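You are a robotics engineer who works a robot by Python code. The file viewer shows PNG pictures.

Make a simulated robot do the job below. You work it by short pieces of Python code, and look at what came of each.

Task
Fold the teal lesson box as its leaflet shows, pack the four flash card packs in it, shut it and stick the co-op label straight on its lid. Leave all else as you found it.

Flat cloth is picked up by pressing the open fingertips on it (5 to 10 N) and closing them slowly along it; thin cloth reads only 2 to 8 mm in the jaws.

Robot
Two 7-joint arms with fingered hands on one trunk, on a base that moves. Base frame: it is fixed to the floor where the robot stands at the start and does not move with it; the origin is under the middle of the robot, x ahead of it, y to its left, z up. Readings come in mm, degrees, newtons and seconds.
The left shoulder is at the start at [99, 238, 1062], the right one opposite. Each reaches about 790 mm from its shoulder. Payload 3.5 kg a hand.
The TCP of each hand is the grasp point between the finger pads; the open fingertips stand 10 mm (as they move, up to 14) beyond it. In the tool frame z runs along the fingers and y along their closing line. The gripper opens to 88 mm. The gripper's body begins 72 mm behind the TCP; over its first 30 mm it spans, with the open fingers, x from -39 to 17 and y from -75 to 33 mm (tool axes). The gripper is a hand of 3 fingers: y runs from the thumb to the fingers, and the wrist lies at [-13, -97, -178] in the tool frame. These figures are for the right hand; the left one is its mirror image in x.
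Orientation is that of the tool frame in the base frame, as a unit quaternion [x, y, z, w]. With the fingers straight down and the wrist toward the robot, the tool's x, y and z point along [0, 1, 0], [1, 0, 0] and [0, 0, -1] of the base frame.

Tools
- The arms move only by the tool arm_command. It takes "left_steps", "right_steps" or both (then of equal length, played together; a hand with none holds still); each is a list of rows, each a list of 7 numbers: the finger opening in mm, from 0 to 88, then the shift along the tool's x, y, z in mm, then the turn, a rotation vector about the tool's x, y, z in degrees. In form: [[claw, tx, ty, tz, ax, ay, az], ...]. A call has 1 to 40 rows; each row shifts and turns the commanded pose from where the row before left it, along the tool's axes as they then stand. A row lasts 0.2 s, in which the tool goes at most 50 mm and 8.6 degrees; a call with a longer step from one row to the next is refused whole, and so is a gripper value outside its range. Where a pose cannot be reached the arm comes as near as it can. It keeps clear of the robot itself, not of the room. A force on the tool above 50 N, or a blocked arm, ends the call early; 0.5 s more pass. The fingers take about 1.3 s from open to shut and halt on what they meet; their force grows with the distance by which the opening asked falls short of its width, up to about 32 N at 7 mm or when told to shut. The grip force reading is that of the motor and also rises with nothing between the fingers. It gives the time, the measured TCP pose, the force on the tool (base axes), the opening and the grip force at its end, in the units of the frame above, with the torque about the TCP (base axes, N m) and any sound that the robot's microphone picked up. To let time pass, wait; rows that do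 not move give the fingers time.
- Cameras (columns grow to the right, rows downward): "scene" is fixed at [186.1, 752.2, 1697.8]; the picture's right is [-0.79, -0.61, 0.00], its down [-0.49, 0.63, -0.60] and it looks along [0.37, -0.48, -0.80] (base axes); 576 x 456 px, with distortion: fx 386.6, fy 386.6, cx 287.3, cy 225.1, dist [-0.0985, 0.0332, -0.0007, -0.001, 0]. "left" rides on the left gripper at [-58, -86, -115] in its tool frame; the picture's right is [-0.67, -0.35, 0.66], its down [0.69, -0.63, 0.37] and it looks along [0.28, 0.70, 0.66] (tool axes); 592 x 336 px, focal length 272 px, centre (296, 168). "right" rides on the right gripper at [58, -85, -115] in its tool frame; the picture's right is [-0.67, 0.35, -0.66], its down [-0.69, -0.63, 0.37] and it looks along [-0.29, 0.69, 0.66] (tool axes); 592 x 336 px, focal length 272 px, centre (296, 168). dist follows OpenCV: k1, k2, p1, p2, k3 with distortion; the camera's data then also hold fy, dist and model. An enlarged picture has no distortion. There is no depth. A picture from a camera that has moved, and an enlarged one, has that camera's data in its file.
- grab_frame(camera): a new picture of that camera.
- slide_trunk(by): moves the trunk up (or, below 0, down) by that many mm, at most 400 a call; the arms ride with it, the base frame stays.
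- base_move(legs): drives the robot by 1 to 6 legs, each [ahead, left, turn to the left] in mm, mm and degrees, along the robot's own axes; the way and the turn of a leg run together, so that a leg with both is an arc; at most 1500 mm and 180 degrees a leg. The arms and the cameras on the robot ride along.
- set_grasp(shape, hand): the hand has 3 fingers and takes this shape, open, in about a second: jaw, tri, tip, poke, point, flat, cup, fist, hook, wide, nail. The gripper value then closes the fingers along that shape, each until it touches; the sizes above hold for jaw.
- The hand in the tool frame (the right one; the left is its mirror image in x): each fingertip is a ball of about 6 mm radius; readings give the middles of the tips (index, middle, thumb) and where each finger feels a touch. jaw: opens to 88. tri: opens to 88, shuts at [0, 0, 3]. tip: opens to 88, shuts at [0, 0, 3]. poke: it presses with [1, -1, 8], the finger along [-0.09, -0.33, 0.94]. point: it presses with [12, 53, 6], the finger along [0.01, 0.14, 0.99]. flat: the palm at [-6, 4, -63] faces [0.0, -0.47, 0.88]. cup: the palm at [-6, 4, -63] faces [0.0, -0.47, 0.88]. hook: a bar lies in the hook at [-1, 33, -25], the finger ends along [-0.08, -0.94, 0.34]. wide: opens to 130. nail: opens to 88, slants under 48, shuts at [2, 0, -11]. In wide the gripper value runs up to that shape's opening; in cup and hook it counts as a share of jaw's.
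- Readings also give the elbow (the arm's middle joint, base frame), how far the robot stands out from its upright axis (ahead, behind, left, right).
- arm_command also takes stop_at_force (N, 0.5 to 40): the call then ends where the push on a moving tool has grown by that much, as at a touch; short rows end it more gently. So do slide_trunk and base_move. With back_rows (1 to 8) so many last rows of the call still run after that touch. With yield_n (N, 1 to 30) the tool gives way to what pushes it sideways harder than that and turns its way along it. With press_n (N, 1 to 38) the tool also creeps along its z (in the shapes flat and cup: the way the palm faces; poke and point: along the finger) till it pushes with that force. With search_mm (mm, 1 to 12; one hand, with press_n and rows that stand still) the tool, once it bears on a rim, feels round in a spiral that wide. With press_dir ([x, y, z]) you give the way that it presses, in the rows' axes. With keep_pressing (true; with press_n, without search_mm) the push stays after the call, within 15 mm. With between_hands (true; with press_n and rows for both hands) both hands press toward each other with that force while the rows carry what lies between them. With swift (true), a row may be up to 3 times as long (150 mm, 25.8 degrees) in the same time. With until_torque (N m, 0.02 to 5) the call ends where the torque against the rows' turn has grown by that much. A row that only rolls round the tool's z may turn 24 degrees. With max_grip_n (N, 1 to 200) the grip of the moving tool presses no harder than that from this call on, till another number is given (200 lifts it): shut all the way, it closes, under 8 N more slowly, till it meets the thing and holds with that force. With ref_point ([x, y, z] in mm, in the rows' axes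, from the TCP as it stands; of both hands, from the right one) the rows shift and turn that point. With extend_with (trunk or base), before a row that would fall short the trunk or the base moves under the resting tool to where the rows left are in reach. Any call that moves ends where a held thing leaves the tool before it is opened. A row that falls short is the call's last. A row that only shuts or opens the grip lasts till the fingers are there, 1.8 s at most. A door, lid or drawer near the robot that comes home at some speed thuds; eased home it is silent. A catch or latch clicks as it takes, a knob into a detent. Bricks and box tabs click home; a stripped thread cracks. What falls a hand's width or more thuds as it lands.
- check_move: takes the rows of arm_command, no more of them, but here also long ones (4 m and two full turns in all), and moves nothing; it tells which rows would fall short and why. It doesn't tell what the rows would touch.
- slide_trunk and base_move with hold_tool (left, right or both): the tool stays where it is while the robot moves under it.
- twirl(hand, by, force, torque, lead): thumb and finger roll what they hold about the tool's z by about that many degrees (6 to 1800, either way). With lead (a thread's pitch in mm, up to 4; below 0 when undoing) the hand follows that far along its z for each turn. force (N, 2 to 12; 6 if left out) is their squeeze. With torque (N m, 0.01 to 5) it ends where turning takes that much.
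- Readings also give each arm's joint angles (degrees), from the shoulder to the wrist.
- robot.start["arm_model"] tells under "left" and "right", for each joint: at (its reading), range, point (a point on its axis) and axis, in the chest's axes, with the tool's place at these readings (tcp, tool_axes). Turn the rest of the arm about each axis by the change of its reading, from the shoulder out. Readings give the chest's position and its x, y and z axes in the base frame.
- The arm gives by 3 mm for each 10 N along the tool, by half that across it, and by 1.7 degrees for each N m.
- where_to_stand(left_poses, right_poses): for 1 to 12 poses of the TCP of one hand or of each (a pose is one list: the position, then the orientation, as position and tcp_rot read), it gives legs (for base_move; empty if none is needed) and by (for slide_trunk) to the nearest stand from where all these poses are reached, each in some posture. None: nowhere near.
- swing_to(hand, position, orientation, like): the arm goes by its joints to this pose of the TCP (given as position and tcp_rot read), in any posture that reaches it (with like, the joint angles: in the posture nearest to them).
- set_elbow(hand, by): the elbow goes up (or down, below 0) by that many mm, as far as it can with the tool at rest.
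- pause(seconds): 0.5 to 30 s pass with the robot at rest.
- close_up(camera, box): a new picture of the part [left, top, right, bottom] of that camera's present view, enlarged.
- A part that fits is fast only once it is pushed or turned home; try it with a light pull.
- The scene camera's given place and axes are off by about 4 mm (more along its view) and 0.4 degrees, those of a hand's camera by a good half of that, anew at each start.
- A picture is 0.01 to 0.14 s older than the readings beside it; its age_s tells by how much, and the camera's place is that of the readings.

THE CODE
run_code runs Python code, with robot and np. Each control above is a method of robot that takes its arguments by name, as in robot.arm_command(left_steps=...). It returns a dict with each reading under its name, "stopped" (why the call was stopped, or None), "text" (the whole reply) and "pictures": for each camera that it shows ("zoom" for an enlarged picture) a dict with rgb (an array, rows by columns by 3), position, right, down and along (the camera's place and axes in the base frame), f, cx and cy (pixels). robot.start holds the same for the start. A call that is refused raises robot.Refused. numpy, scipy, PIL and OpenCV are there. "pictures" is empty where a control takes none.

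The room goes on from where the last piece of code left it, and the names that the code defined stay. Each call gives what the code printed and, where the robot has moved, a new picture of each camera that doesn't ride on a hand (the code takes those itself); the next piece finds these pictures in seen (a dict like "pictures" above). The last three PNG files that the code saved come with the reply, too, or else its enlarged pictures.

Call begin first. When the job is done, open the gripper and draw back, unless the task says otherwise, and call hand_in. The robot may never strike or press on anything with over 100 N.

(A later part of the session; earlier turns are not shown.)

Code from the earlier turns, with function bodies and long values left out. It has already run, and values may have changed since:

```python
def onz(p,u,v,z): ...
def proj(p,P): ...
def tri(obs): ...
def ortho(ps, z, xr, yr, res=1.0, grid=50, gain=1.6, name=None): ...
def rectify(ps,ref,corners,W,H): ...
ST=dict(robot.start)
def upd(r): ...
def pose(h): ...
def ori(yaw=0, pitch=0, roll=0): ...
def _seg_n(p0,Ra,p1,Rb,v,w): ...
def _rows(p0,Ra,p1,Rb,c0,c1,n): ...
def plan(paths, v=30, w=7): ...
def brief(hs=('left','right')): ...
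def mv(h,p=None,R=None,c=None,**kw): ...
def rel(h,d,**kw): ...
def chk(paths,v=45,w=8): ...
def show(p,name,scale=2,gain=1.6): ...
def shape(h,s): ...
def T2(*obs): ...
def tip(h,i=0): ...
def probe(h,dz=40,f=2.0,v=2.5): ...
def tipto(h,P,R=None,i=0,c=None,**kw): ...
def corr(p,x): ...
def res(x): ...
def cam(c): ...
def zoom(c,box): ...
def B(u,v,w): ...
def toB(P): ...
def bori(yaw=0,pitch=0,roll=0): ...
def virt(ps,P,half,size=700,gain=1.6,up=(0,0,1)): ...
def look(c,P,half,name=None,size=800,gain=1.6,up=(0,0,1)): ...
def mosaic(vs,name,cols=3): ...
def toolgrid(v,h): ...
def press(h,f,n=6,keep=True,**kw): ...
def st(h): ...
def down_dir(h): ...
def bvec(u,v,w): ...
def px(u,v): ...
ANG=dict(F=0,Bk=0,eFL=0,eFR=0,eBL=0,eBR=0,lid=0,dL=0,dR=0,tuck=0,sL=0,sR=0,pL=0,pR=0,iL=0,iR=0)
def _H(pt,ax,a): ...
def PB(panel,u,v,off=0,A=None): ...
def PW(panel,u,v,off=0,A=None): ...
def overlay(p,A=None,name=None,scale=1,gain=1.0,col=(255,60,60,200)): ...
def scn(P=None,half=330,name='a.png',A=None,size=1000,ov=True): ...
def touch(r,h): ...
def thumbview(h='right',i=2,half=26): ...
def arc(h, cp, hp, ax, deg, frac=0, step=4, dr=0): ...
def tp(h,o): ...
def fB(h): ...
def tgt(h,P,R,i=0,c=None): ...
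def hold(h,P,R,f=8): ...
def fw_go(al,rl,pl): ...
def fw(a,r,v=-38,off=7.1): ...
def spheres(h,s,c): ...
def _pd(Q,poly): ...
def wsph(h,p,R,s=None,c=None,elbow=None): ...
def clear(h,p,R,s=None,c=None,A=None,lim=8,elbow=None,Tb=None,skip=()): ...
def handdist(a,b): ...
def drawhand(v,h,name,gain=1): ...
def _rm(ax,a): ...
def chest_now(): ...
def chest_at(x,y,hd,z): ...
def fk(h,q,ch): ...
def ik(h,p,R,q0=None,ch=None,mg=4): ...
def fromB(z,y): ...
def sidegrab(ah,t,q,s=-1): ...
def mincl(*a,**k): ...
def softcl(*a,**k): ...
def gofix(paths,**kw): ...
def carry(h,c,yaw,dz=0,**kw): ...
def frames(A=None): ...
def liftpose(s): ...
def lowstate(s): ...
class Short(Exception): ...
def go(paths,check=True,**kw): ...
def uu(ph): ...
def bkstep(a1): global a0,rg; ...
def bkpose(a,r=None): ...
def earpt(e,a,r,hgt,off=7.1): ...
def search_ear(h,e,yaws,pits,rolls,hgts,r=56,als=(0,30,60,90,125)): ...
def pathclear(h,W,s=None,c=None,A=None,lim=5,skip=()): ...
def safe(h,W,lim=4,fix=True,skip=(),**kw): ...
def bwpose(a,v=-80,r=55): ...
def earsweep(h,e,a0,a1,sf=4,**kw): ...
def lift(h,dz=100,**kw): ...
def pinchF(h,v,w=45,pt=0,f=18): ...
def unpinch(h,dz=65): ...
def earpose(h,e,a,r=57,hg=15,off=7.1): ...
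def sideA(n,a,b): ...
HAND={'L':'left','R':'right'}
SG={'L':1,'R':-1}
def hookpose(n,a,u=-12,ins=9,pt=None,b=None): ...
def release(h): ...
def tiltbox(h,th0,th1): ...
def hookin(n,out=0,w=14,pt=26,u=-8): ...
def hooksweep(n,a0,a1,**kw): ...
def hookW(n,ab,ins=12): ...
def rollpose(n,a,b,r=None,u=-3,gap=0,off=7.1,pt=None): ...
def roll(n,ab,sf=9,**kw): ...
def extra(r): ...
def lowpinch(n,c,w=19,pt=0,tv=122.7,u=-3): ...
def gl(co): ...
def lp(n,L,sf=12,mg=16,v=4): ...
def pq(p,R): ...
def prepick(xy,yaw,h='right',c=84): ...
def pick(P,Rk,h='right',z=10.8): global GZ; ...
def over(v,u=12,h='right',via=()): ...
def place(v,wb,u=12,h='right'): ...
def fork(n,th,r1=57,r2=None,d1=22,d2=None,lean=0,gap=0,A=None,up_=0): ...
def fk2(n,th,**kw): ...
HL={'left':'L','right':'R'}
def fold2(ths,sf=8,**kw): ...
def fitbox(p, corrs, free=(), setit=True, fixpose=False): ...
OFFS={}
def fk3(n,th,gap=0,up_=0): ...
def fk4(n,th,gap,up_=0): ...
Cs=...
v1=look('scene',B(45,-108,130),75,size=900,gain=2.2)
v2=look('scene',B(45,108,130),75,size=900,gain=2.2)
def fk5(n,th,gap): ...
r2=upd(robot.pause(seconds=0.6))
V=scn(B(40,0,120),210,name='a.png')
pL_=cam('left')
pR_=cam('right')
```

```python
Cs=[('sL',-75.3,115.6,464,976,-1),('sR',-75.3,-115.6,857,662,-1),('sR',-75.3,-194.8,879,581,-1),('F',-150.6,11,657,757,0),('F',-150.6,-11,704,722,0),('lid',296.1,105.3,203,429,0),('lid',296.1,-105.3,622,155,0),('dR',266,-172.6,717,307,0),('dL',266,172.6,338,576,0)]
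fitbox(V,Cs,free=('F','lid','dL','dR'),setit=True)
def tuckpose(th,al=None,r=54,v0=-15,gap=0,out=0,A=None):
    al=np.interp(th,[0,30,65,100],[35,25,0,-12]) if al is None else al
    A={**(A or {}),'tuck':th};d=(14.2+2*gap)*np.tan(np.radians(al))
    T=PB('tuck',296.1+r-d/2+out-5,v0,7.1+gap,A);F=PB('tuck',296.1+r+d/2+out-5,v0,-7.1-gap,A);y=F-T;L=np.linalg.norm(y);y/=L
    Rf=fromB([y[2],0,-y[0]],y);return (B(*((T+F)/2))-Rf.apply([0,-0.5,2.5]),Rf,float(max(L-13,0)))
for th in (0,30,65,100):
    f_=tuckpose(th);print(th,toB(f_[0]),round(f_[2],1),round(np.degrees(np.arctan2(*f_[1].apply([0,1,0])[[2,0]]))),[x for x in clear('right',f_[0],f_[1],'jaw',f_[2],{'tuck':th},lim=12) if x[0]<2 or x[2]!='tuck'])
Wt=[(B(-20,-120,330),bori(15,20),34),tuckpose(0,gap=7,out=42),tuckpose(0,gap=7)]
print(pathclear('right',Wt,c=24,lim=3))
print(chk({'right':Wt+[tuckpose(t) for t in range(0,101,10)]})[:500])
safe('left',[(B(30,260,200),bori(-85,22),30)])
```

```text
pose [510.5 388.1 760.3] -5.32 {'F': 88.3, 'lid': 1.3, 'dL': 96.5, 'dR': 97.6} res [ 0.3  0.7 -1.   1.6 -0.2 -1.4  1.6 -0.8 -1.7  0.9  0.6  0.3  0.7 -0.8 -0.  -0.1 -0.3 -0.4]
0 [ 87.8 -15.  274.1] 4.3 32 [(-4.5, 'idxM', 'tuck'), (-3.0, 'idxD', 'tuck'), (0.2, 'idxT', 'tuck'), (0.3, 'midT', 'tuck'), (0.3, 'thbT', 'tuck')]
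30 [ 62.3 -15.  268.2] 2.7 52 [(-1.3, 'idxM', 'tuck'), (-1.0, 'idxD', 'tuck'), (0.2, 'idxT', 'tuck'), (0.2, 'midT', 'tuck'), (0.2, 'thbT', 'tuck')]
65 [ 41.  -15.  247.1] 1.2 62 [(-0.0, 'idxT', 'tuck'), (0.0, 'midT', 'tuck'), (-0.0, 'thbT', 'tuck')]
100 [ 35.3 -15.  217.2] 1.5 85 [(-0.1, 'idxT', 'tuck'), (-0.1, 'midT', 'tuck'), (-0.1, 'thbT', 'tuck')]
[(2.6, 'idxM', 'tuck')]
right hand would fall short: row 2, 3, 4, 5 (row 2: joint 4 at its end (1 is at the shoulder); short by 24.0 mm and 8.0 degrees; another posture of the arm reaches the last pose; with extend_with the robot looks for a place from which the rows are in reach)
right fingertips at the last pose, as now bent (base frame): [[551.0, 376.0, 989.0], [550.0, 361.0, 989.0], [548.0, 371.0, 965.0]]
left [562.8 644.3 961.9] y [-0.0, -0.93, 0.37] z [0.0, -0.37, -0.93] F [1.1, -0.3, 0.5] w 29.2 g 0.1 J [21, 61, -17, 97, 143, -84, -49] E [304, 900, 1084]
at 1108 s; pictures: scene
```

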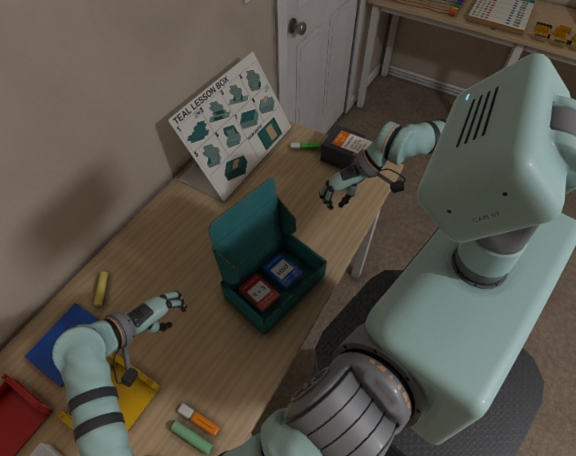

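```python
def tuckpose(th,al=None,r=56,v0=-15,gap=0,out=0,A=None):
    al=np.interp(th,[0,30,65,100],[18,18,0,-12]) if al is None else al
    A={**(A or {}),'tuck':th};d=(14.2+2*gap)*np.tan(np.radians(al))
    T=PB('tuck',296.1+r-d/2+out,v0,7.1+gap,A);F=PB('tuck',296.1+r+d/2+out,v0,-7.1-gap,A);y=F-T;L=np.linalg.norm(y);y/=L
    Rf=fromB([y[2],0,-y[0]],y);return (B(*((T+F)/2))-Rf.apply([0,-0.5,2.5]),Rf,float(max(L-13,0)))
def cradle(lid,th,r=52,a=45,v0=0,gT=0,gF=0):
    A={'lid':lid,'tuck':th}
    T=PB('tuck',296.1+r,v0,-7.1-gT,A);F=PB('lid',296.1-a,v0,-7.1-gF,A);y=F-T;L=np.linalg.norm(y);y/=L
    Rf=fromB([y[2],0,-y[0]],y);return (B(*((T+F)/2))-Rf.apply([0,-0.5,2.5]),Rf,float(np.clip(L-12.5,0,88)))
def lidpush(lid,a,pt,c=88,v0=0,gF=0):
    F=PB('lid',296.1-a,v0,-7.1-gF,{'lid':lid});Rf=bori(0,pt);return (B(*F)-Rf.apply([0,6+c/2,2.8]),Rf,c)
def bracepose(v0=25,w=30,gap=0,yaw=-75,pt=22,rl=-14):
    Rb=bori(yaw,pt,rl);F=PB('Bk',74.2+w,v0,-7.1-gap);return (B(*F)-Rb.apply([-5,6,3]),Rb,0)
for l_,t_ in [(45,70),(60,80),(66,100),(70,98)]:
    f_=cradle(l_,t_);print(l_,t_,toB(f_[0]),round(f_[2]),round(np.degrees(np.arctan2(*f_[1].apply([0,1,0])[[2,0]]))),PB('tuck',367.2,0,-1.1,{'lid':l_,'tuck':t_}),PB('F',-150.6,20,1.1),clear('right',f_[0],f_[1],'jaw',f_[2],{'lid':l_,'tuck':t_},lim=3))
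for rl in (-14,0,14):
  f_=bracepose(rl=rl);print(rl,toB(f_[0]),clear('left',f_[0],f_[1],'jaw',0,{'lid':55,'tuck':70},lim=8))
for l_,a_,pt_ in [(0,22,-20),(20,25,-15),(45,40,0)]:
    f_=lidpush(l_,a_,pt_);print(l_,toB(f_[0]),clear('right',f_[0],f_[1],'jaw',88,{'lid':l_,'tuck':65},lim=6))
TR=[tuckpose(0,gap=7,out=35),tuckpose(30),tuckpose(65),tuckpose(100),lidpush(0,22,-20),lidpush(45,40,0),cradle(66,100),lidpush(94,30,0,c=40)]
for bs in [(70,425,-5,1220),(40,425,-5,1220),(70,470,-5,1220),(40,450,-5,1150)]:
    ch=chest_at(*bs);print(bs);q=[45,55,-20,120,70,-80,50]
    for f_ in TR:
        q,e,E=ik('right',f_[0],f_[1],q0=q,ch=ch);print('  ',round(e,1),q.round().astype(int).tolist(),E.round())
    f_=bracepose(rl=-14);q,e,E=ik('left',f_[0],f_[1],q0=[45,55,-20,80,140,-100,-50],ch=ch);print('  L',round(e,1),q.round().astype(int).tolist(),E.round())
```

```text
45 70 [-22.8  -0.  169. ] 75 -11 [-82.5   0.  162.8] [-75.3  20.   77.6] [(-0.2, 'midT', 'lid'), (0.1, 'idxT', 'lid'), (0.5, 'thbT', 'tuck')]
60 80 [-40.7  -0.  135.6] 71 9 [-91.    0.  108.5] [-75.3  20.   77.6] [(-0.2, 'midT', 'lid'), (0.0, 'idxT', 'lid'), (0.4, 'thbT', 'tuck')]
66 100 [-39.2  -0.  117.3] 61 26 [-71.7   0.   78.6] [-75.3  20.   77.6] [(-0.1, 'idxT', 'lid'), (-0.1, 'midT', 'lid'), (0.3, 'thbT', 'tuck')]
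70 98 [-42.5   0.  109.3] 62 29 [-73.8   0.   68.7] [-75.3  20.   77.6] [(-0.1, 'idxT', 'lid'), (-0.1, 'midT', 'lid'), (0.3, 'thbT', 'tuck')]
-14 [86.5 32.7 29.9] [(-11.7, 'thbC', 'Bk'), (-10.0, 'thbC', 'lid'), (-7.0, 'thbM', 'Bk'), (-2.3, 'thbD', 'Bk'), (0.0, 'idxT', 'Bk'), (0.9, 'idxD', 'Bk'), (0.9, 'thbT', 'Bk'), (1.8, 'idxM', 'Bk'), (4.2, 'idxP', 'Bk'), (5.1, 'idxP', 'lid'), (7.8, 'palm', 'dL'), (7.8, 'palm', 'lid')]
0 [86.5 32.8 31.2] [(-11.9, 'thbC', 'lid'), (-8.4, 'thbM', 'Bk'), (-7.9, 'thbC', 'Bk'), (-5.6, 'idxP', 'Bk'), (-5.6, 'idxP', 'lid'), (-3.5, 'idxM', 'Bk'), (-3.5, 'thbD', 'Bk'), (-2.3, 'palm', 'lid'), (-2.1, 'palm', 'dL'), (-0.9, 'idxD', 'Bk'), (0.0, 'idxT', 'Bk'), (1.9, 'thbT', 'Bk'), (7.1, 'idxM', 'lid')]
14 [86.2 32.7 32.4] [(-14.4, 'palm', 'lid'), (-8.2, 'palm', 'dL'), (-8.1, 'thbM', 'Bk'), (-7.0, 'thbC', 'lid'), (-6.4, 'idxP', 'lid'), (-6.3, 'idxM', 'Bk'), (-5.0, 'thbD', 'Bk'), (-4.2, 'idxP', 'Bk'), (-3.9, 'flange', 'dL'), (-3.9, 'flange', 'lid'), (-3.6, 'idxD', 'Bk'), (0.0, 'idxT', 'Bk'), (0.7, 'thbC', 'Bk'), (2.5, 'midP', 'Bk'), (2.5, 'midP', 'lid'), (2.6, 'thbT', 'Bk'), (6.3, 'midM', 'Bk')]
0 [ 49.2  -0.  219.8] [(-0.5, 'idxT', 'lid'), (-0.1, 'midT', 'lid'), (0.6, 'idxD', 'lid'), (1.2, 'idxM', 'lid'), (1.4, 'thbM', 'tuck'), (1.5, 'idxM', 'tuck'), (3.5, 'midD', 'lid'), (5.0, 'idxP', 'lid'), (5.0, 'idxP', 'tuck'), (5.5, 'idxD', 'tuck')]
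20 [  5.7  -0.  210.9] [(-0.2, 'idxT', 'lid'), (-0.1, 'midT', 'lid'), (2.3, 'idxD', 'lid'), (2.3, 'thbD', 'tuck'), (2.4, 'thbM', 'tuck'), (4.7, 'midD', 'lid'), (4.9, 'idxM', 'lid')]
45 [-34.1  -0.  164.6] [(-4.4, 'thbD', 'tuck'), (-2.5, 'thbT', 'tuck'), (-0.1, 'midT', 'lid'), (-0.0, 'idxT', 'lid'), (1.8, 'thbM', 'tuck'), (3.4, 'idxD', 'lid'), (5.3, 'midD', 'lid')]
(70, 425, -5, 1220)
   0.0 [56, 10, -31, 107, 46, -131, 93] [ 349.  171. 1040.]
   0.0 [51, 25, -62, 118, 7, -112, 111] [ 323.   97. 1028.]
   0.0 [49, 26, -77, 113, -16, -113, 125] [ 309.   91. 1017.]
   0.0 [47, 21, -87, 91, -39, -120, 146] [298. 112. 998.]
   0.0 [65, 17, -43, 88, 89, -132, 110] [ 377.  149. 1086.]
   0.0 [51, 21, -59, 116, 62, -133, 126] [ 324.  117. 1022.]
   0.0 [52, 23, -85, 114, 26, -125, 140] [ 320.  109. 1020.]
   0.0 [52, 24, -76, 112, 51, -117, 131] [ 325.  104. 1027.]
  L 0.0 [48, 17, -33, 43, 120, -69, -56] [ 367.  676. 1013.]
(40, 425, -5, 1220)
   0.0 [61, 13, -34, 100, 47, -122, 92] [ 336.  158. 1065.]
   0.0 [54, 25, -61, 112, 7, -107, 110] [ 304.   99. 1040.]
   0.0 [51, 26, -75, 108, -17, -108, 124] [ 288.   94. 1024.]
   0.0 [48, 20, -84, 86, -40, -115, 147] [ 276.  120. 1003.]
   0.0 [62, 7, -30, 79, 76, -137, 99] [ 337.  193. 1065.]
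   0.0 [45, 14, -49, 110, 52, -129, 110] [272. 144. 994.]
   0.0 [45, 21, -76, 110, 16, -114, 125] [267. 110. 998.]
   0.0 [45, 20, -65, 107, 45, -114, 116] [270. 116. 998.]
  L 1.0 [61, 9, -33, 12, 132, -75, -71] [ 374.  616. 1063.]
(70, 470, -5, 1220)
   0.0 [55, 19, -31, 112, 53, -128, 93] [ 347.  167. 1047.]
   0.0 [49, 33, -60, 123, 8, -108, 110] [ 309.   98. 1037.]
   0.0 [46, 34, -75, 118, -19, -109, 124] [ 292.   93. 1024.]
   0.0 [44, 29, -84, 96, -43, -116, 147] [ 283.  117. 1002.]
   0.0 [66, 27, -47, 93, 93, -126, 107] [ 374.  144. 1104.]
   0.0 [51, 30, -60, 122, 63, -127, 124] [ 319.  114. 1039.]
   0.0 [50, 31, -85, 120, 22, -120, 138] [ 307.  109. 1028.]
   0.0 [52, 33, -77, 118, 50, -112, 129] [ 318.  105. 1042.]
  L 0.0 [51, 11, -34, 37, 119, -65, -58] [ 375.  686. 1022.]
(40, 450, -5, 1150)
   0.0 [72, 23, -33, 104, 67, -133, 102] [ 369.  151. 1053.]
   0.0 [65, 33, -59, 122, 26, -118, 115] [ 340.   95. 1027.]
   0.0 [62, 34, -75, 122, 0, -120, 127] [ 326.   89. 1009.]
   0.0 [60, 30, -88, 105, -25, -125, 145] [318. 104. 985.]
   0.0 [80, 27, -49, 87, 103, -128, 110] [ 380.  143. 1094.]
   0.0 [68, 31, -59, 120, 82, -133, 133] [ 349.  110. 1034.]
   0.0 [65, 31, -82, 124, 43, -132, 146] [ 336.  109. 1010.]
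   0.0 [65, 32, -73, 120, 67, -121, 136] [ 339.  103. 1020.]
  L 0.0 [54, 20, -34, 52, 118, -69, -43] [365. 704. 964.]
at 1108 s; pictures: none, as the robot has not moved
```

```python
r=upd(robot.base_move(legs=[[-52,0,0]],hold_tool='both')); print(r['stopped'],ST['robot x, y, heading'],ST['chest position'])
Wt=[(B(5,-150,300),bori(20,12),26),(tuckpose(0,gap=7,out=40)[0]+bvec(-15,-30,0),bori(5,15),20),tuckpose(0,gap=7,out=34)]
print(pathclear('right',Wt,c=20,lim=3))
print(chk({'right':Wt+[tuckpose(t) for t in range(0,101,10)]})[:500])
```

```text
None [75.0, 425.5, -4.9] [68.9, 425.0, 1222.7]
[]
every row is in reach
right fingertips at the last pose, as now bent (base frame): [[542.0, 375.0, 989.0], [541.0, 361.0, 989.0], [539.0, 371.0, 966.0]]
at 1109 s; pictures: scene
```

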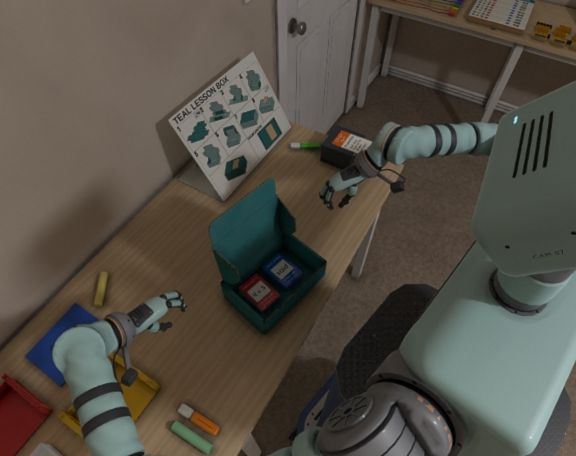

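```python
gofix({'right':Wt})
V=scn(B(50,0,180),190,name='a.png')
pL_=cam('left'); overlay(pL_,None,'b.png',2,gain=1.5)
pR_=cam('right'); overlay(pR_,None,'c.png',2,gain=1.5)
```

```text
right [ 598.9  365.  1076.5] y [0.96, -0.08, 0.27] z [0.26, -0.03, -0.96] F [0.4, 0.7, 0.0] w 17.9 g 0.1 J [68, 27, -51, 108, 62, -122, 112] E [379, 103, 1130]
at 1113 s; pictures: scene, a.png, b.png, c.png
```

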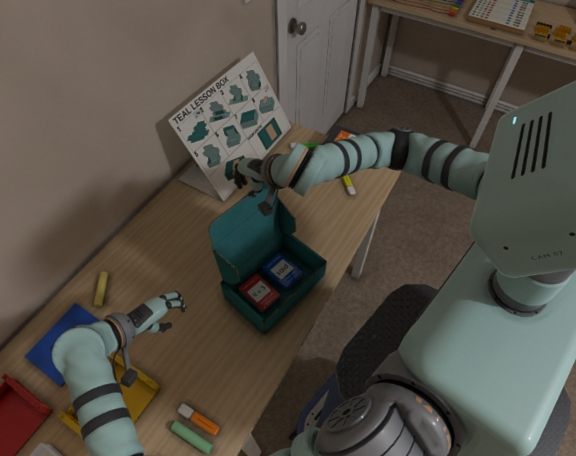

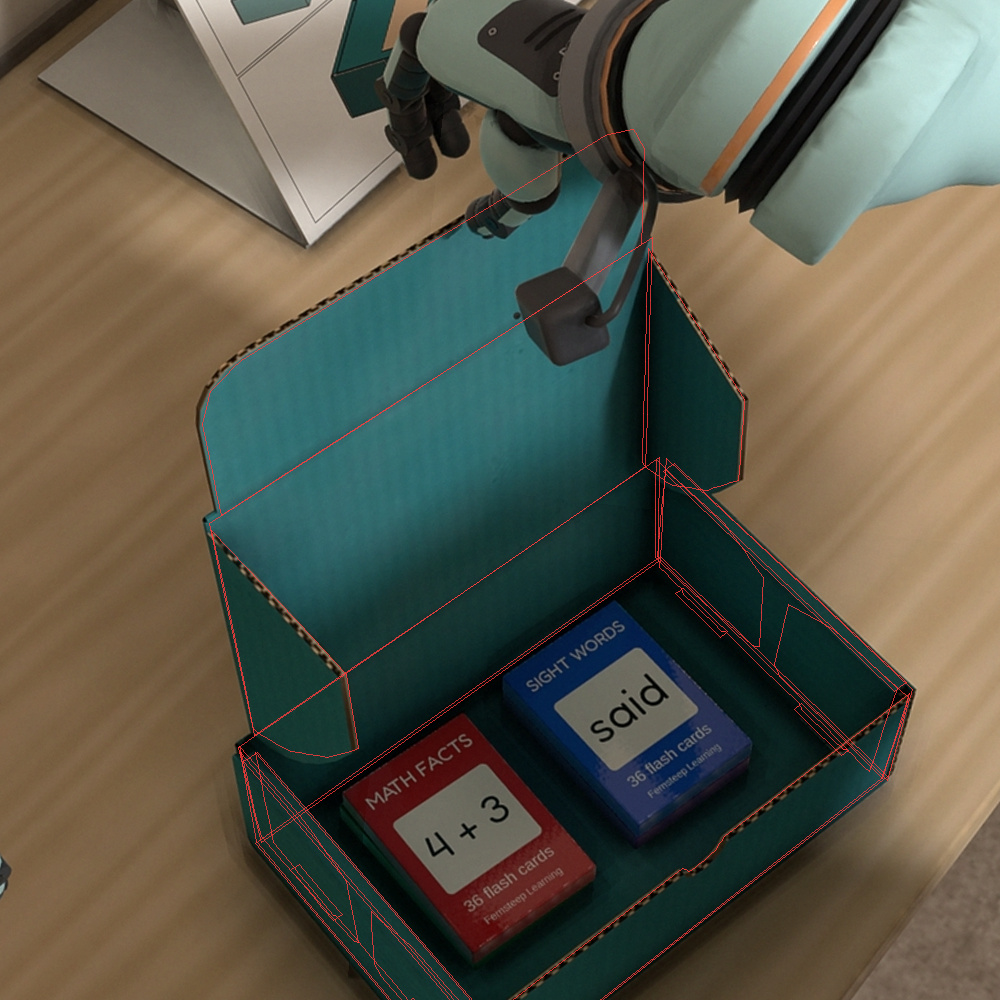

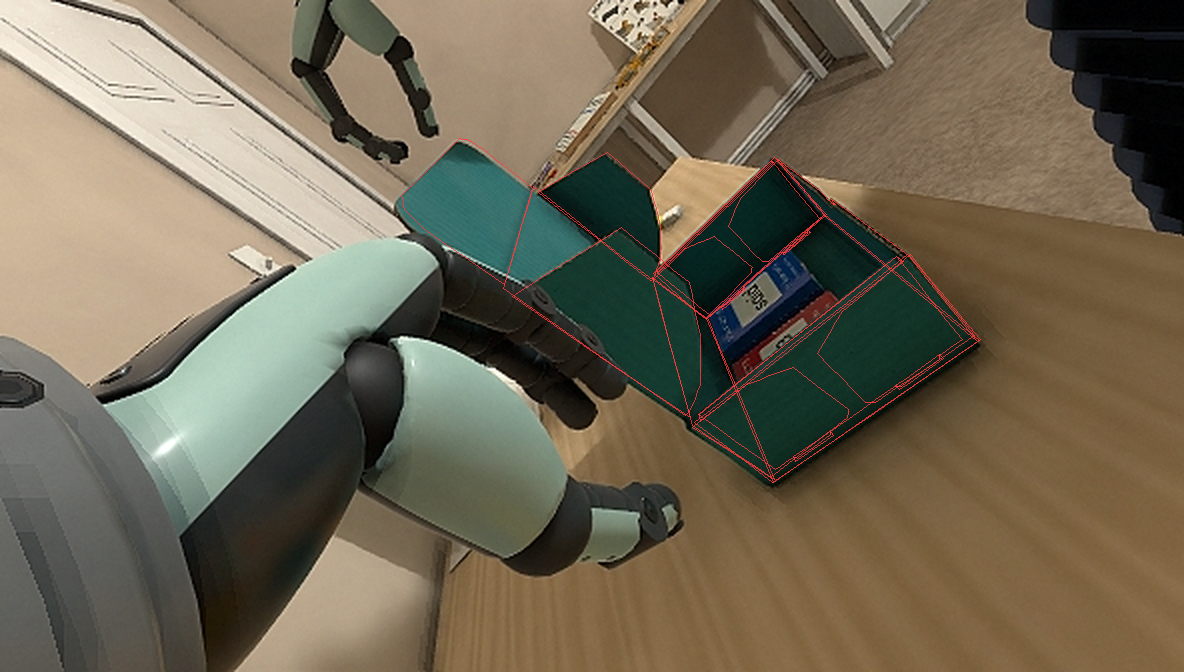

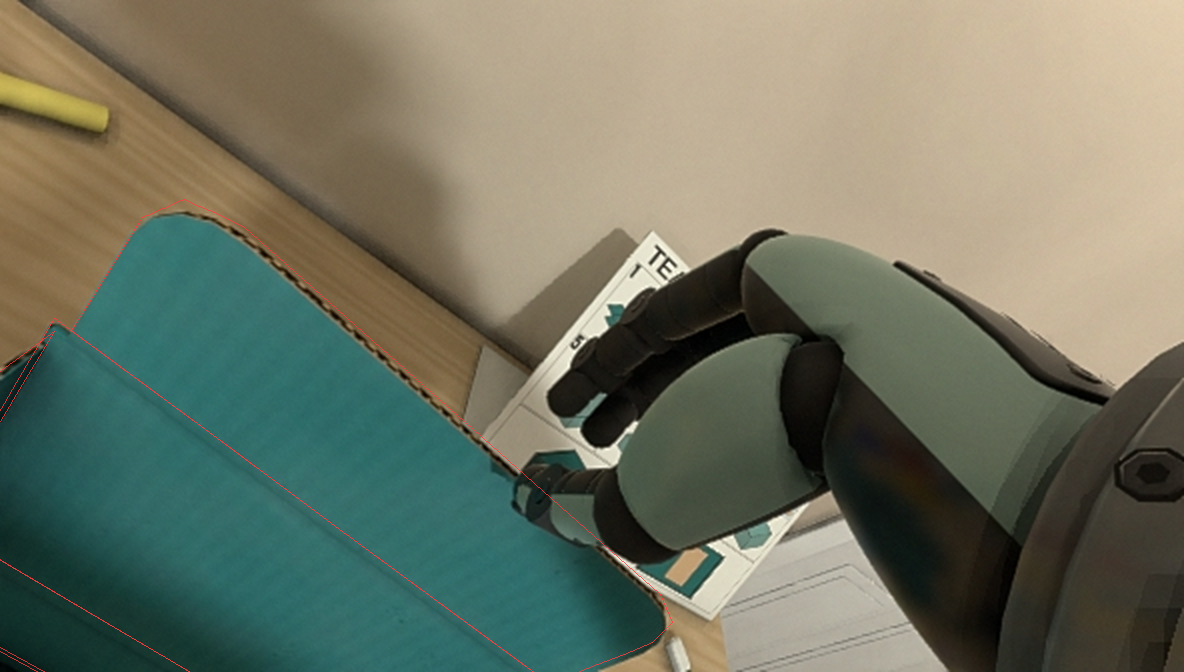

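```python
r=go({'right':[tuckpose(0,gap=7,out=-1)]},v=6,stop_at_force=2.5); assert not r['stopped']
f_=tuckpose(0,out=-1)
r=go({'right':[(f_[0],f_[1],0)]},max_grip_n=18,hold=3,quiet=True); print(touch(r,'right'),fB('right'),ST['right_gripper_width'],ST['right_grasp_force'])
def tfold(ths,sf=16,**kw):
    r=go({'right':[tuckpose(t,out=-1,**kw)[:2]+(0,) for t in ths]},v=4,w=3,quiet=True,stop_at_force=sf);r2=upd(robot.pause(seconds=0.6));extra(r2)
    print(ths[-1],fB('right'),ST['right_moment'],'w',ST['right_gripper_width'],'g',ST['right_grasp_force'],touch(r2,'right'))
    if r['stopped']: raise Short('force stop')
    ANG.update(tuck=ths[-1])
def views(P=None,half=200,g=1.5):
    global V,pL_,pR_
    V=scn(B(30,0,140) if P is None else P,half,name='a.png')
    pL_=cam('left'); overlay(pL_,None,'b.png',2,gain=g)
    pR_=cam('right'); overlay(pR_,None,'c.png',2,gain=g)
tfold([7,14,21]); tfold([28,35])
views()
```

```text
right [ 598.7  365.9 1040.9] y [0.96, -0.09, 0.26] z [0.26, -0.02, -0.96] F [0.6, 0.7, 0.4] w 17.9 g 0.1 J [65, 27, -54, 107, 56, -118, 112] E [367, 101, 1110]
right_touch: [[4.9, 2.0, 1.3], [-8.6, 1.6, 1.8], [-0.9, -2.0, 3.2]] [0.2 0.2 0.4] 0.0 18.1
21 [-0.3 -0.5  3.8] [0.0, 0.13, -0.03] w 0.0 g 17.8 right_touch: [[5.9, 2.9, 0.9], [-10.0, 3.6, 2.1], [-0.2, -0.4, 3.4]]
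35 [-1.3  1.3  9.2] [-0.04, 0.18, 0.0] w 0.6 g 17.9 right_touch: [[3.5, 3.8, 0.6], [-8.9, 2.0, 2.3], [0.3, -1.0, 2.7]]
at 1121 s; pictures: scene, a.png, b.png, c.png
```

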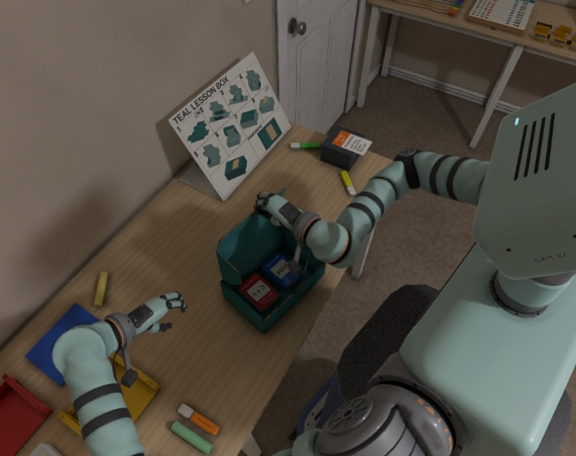

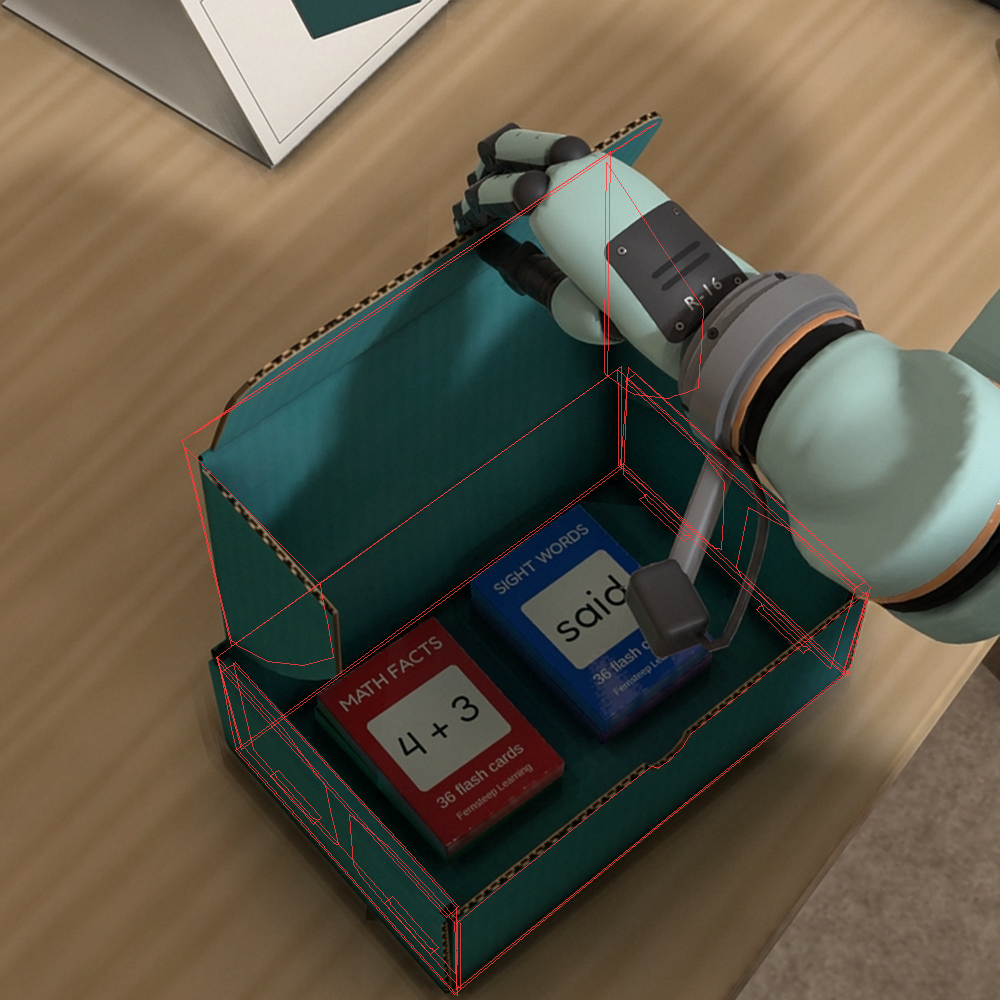

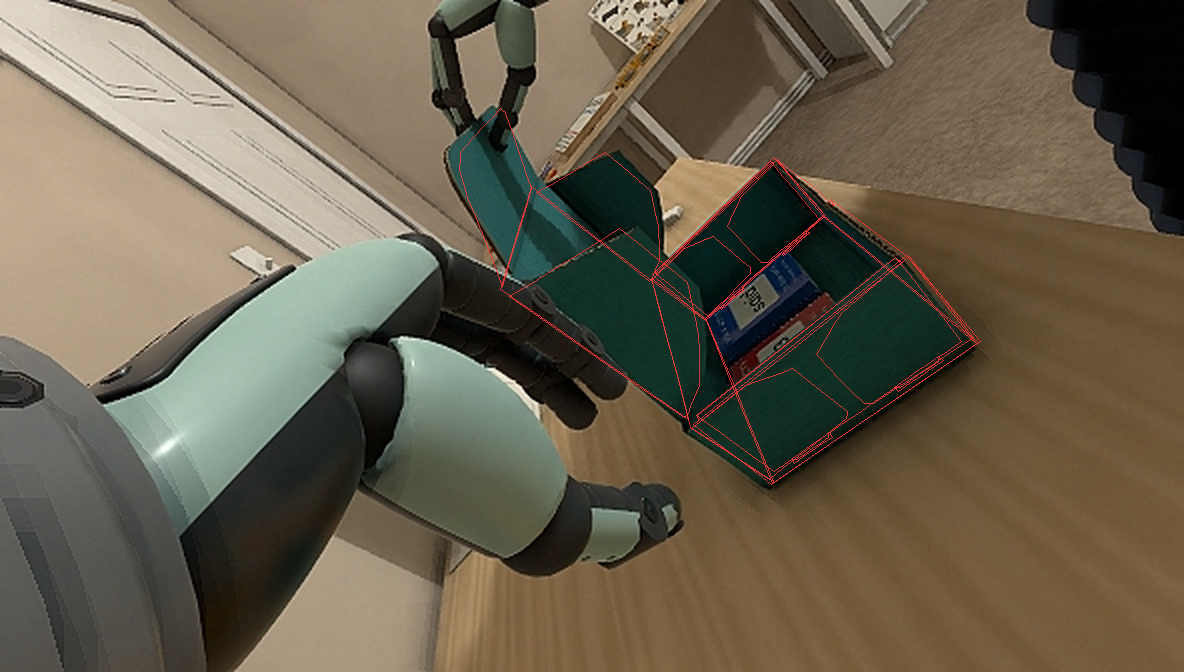

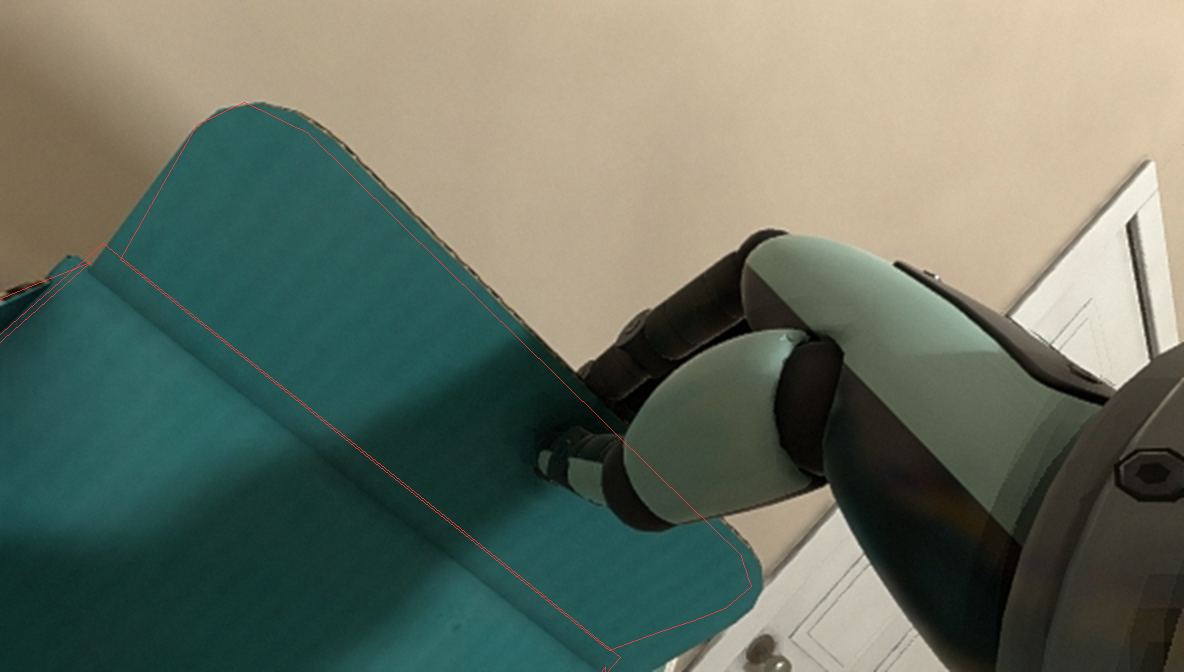

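```python
tfold([42,49],sf=10); tfold([56,63,70],sf=10)
views()
```

```text
49 [-1.7 -0.3  8.8] [-0.03, -0.02, 0.01] w 0.6 g 18.0 right_touch: [[5.3, 3.0, 2.5], [-9.1, 3.1, 1.7], [0.4, 0.2, 1.9]]
70 [-1.1 -1.3  5.5] [-0.03, -0.03, 0.0] w 0.9 g 18.0 right_touch: [[3.8, 2.2, 3.5], [-9.1, 1.8, 2.2], [0.3, -1.1, 1.9]]
at 1125 s; pictures: scene, a.png, b.png, c.png
```

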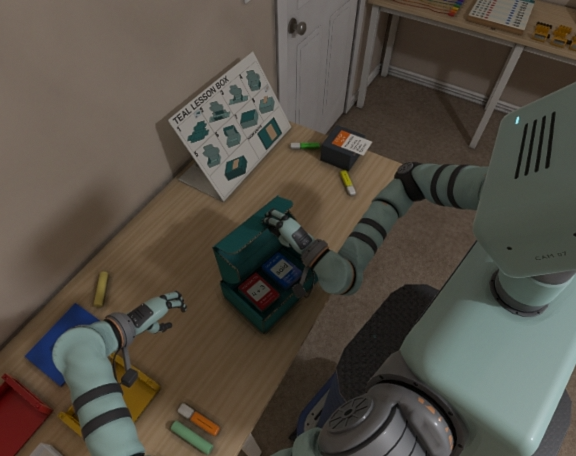

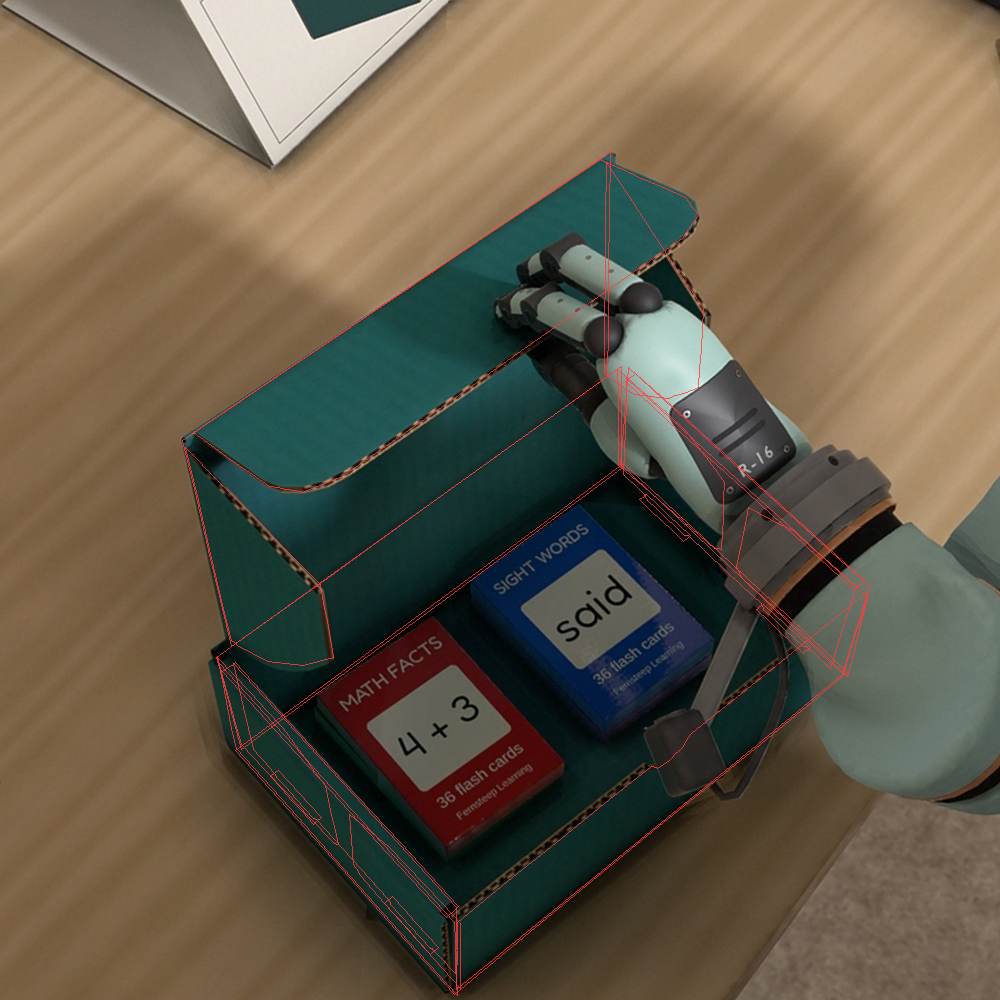

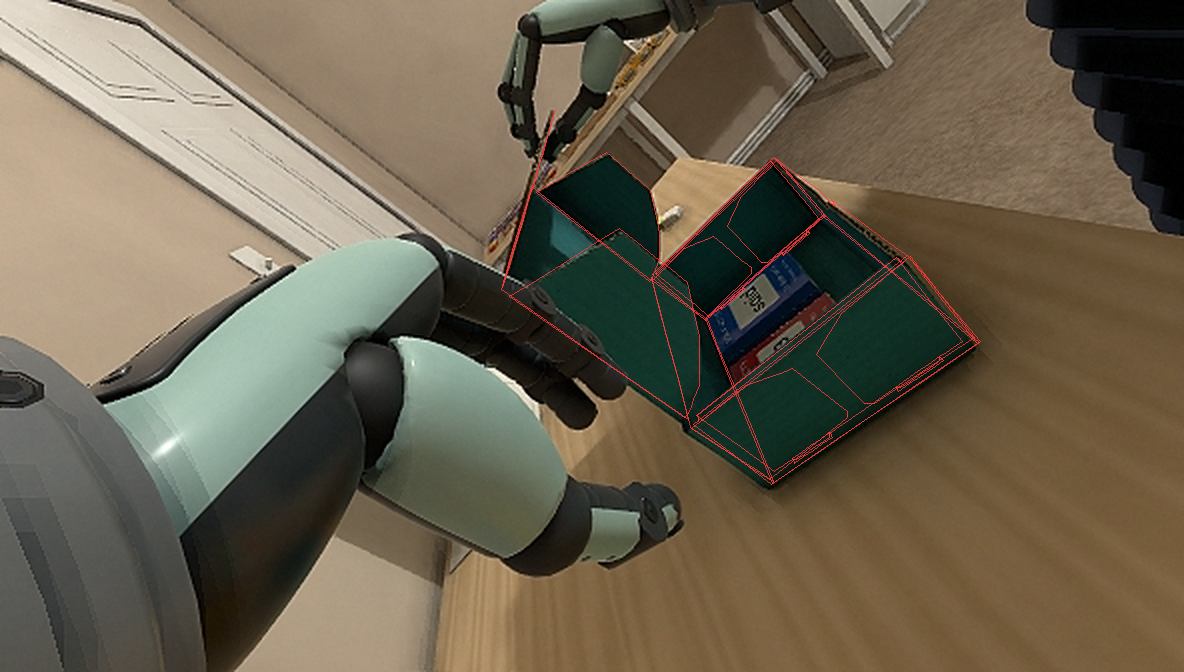

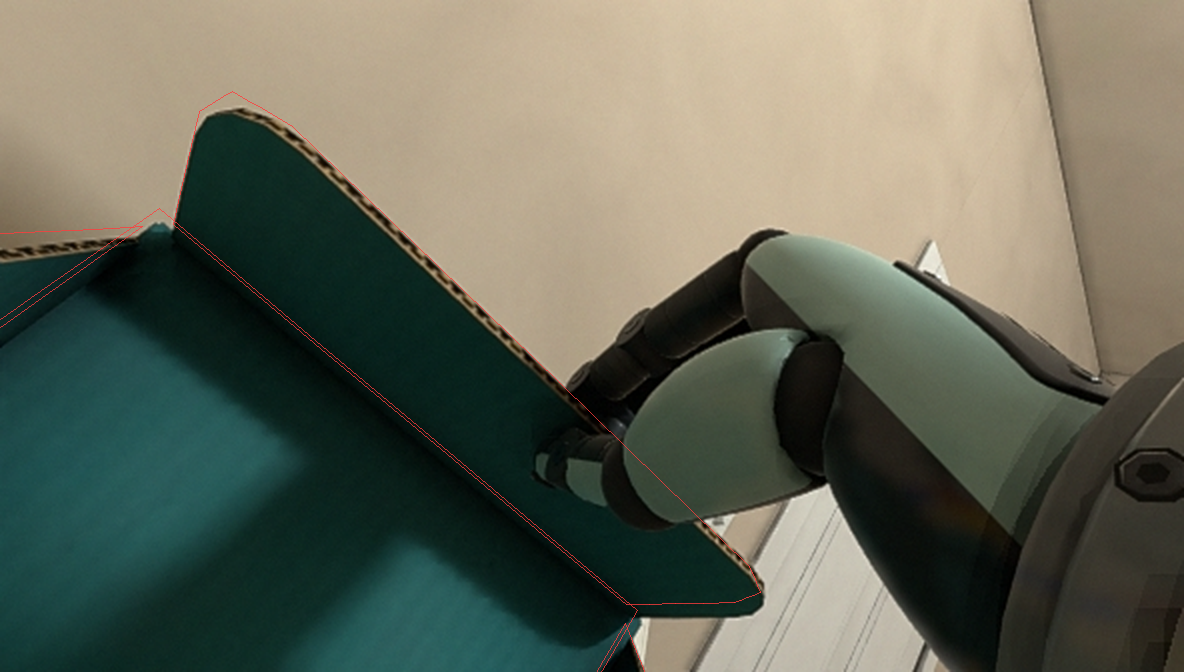

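```python
tfold([77,84,90,96],sf=10)
V=scn(B(30,0,140),200,name='c.png')
r=go({'right':[tuckpose(94,out=-1,gap=1.5,al=-10),tuckpose(85,out=-1,gap=3,al=-5),tuckpose(73,out=-1,gap=5,al=0),tuckpose(61,out=-1,gap=7,al=0)]},v=4,w=3,quiet=True,stop_at_force=8);r2=upd(robot.pause(seconds=0.6))
print(fB('right'),touch(r2,'right'))
ANG.update(tuck=61)
V=scn(B(30,0,140),200,name='a.png')
pL_=cam('left'); overlay(pL_,None,'b.png',2,gain=1.5)
```

```text
96 [-0.9  0.7  4.6] [0.02, -0.09, 0.01] w 0.8 g 18.1 right_touch: [[3.8, 2.4, 2.7], [-8.9, 2.2, 3.1], [0.1, -1.6, 1.1]]
[-0.2  0.1 -0. ] None
at 1131 s; pictures: scene, c.png, a.png, b.png
```

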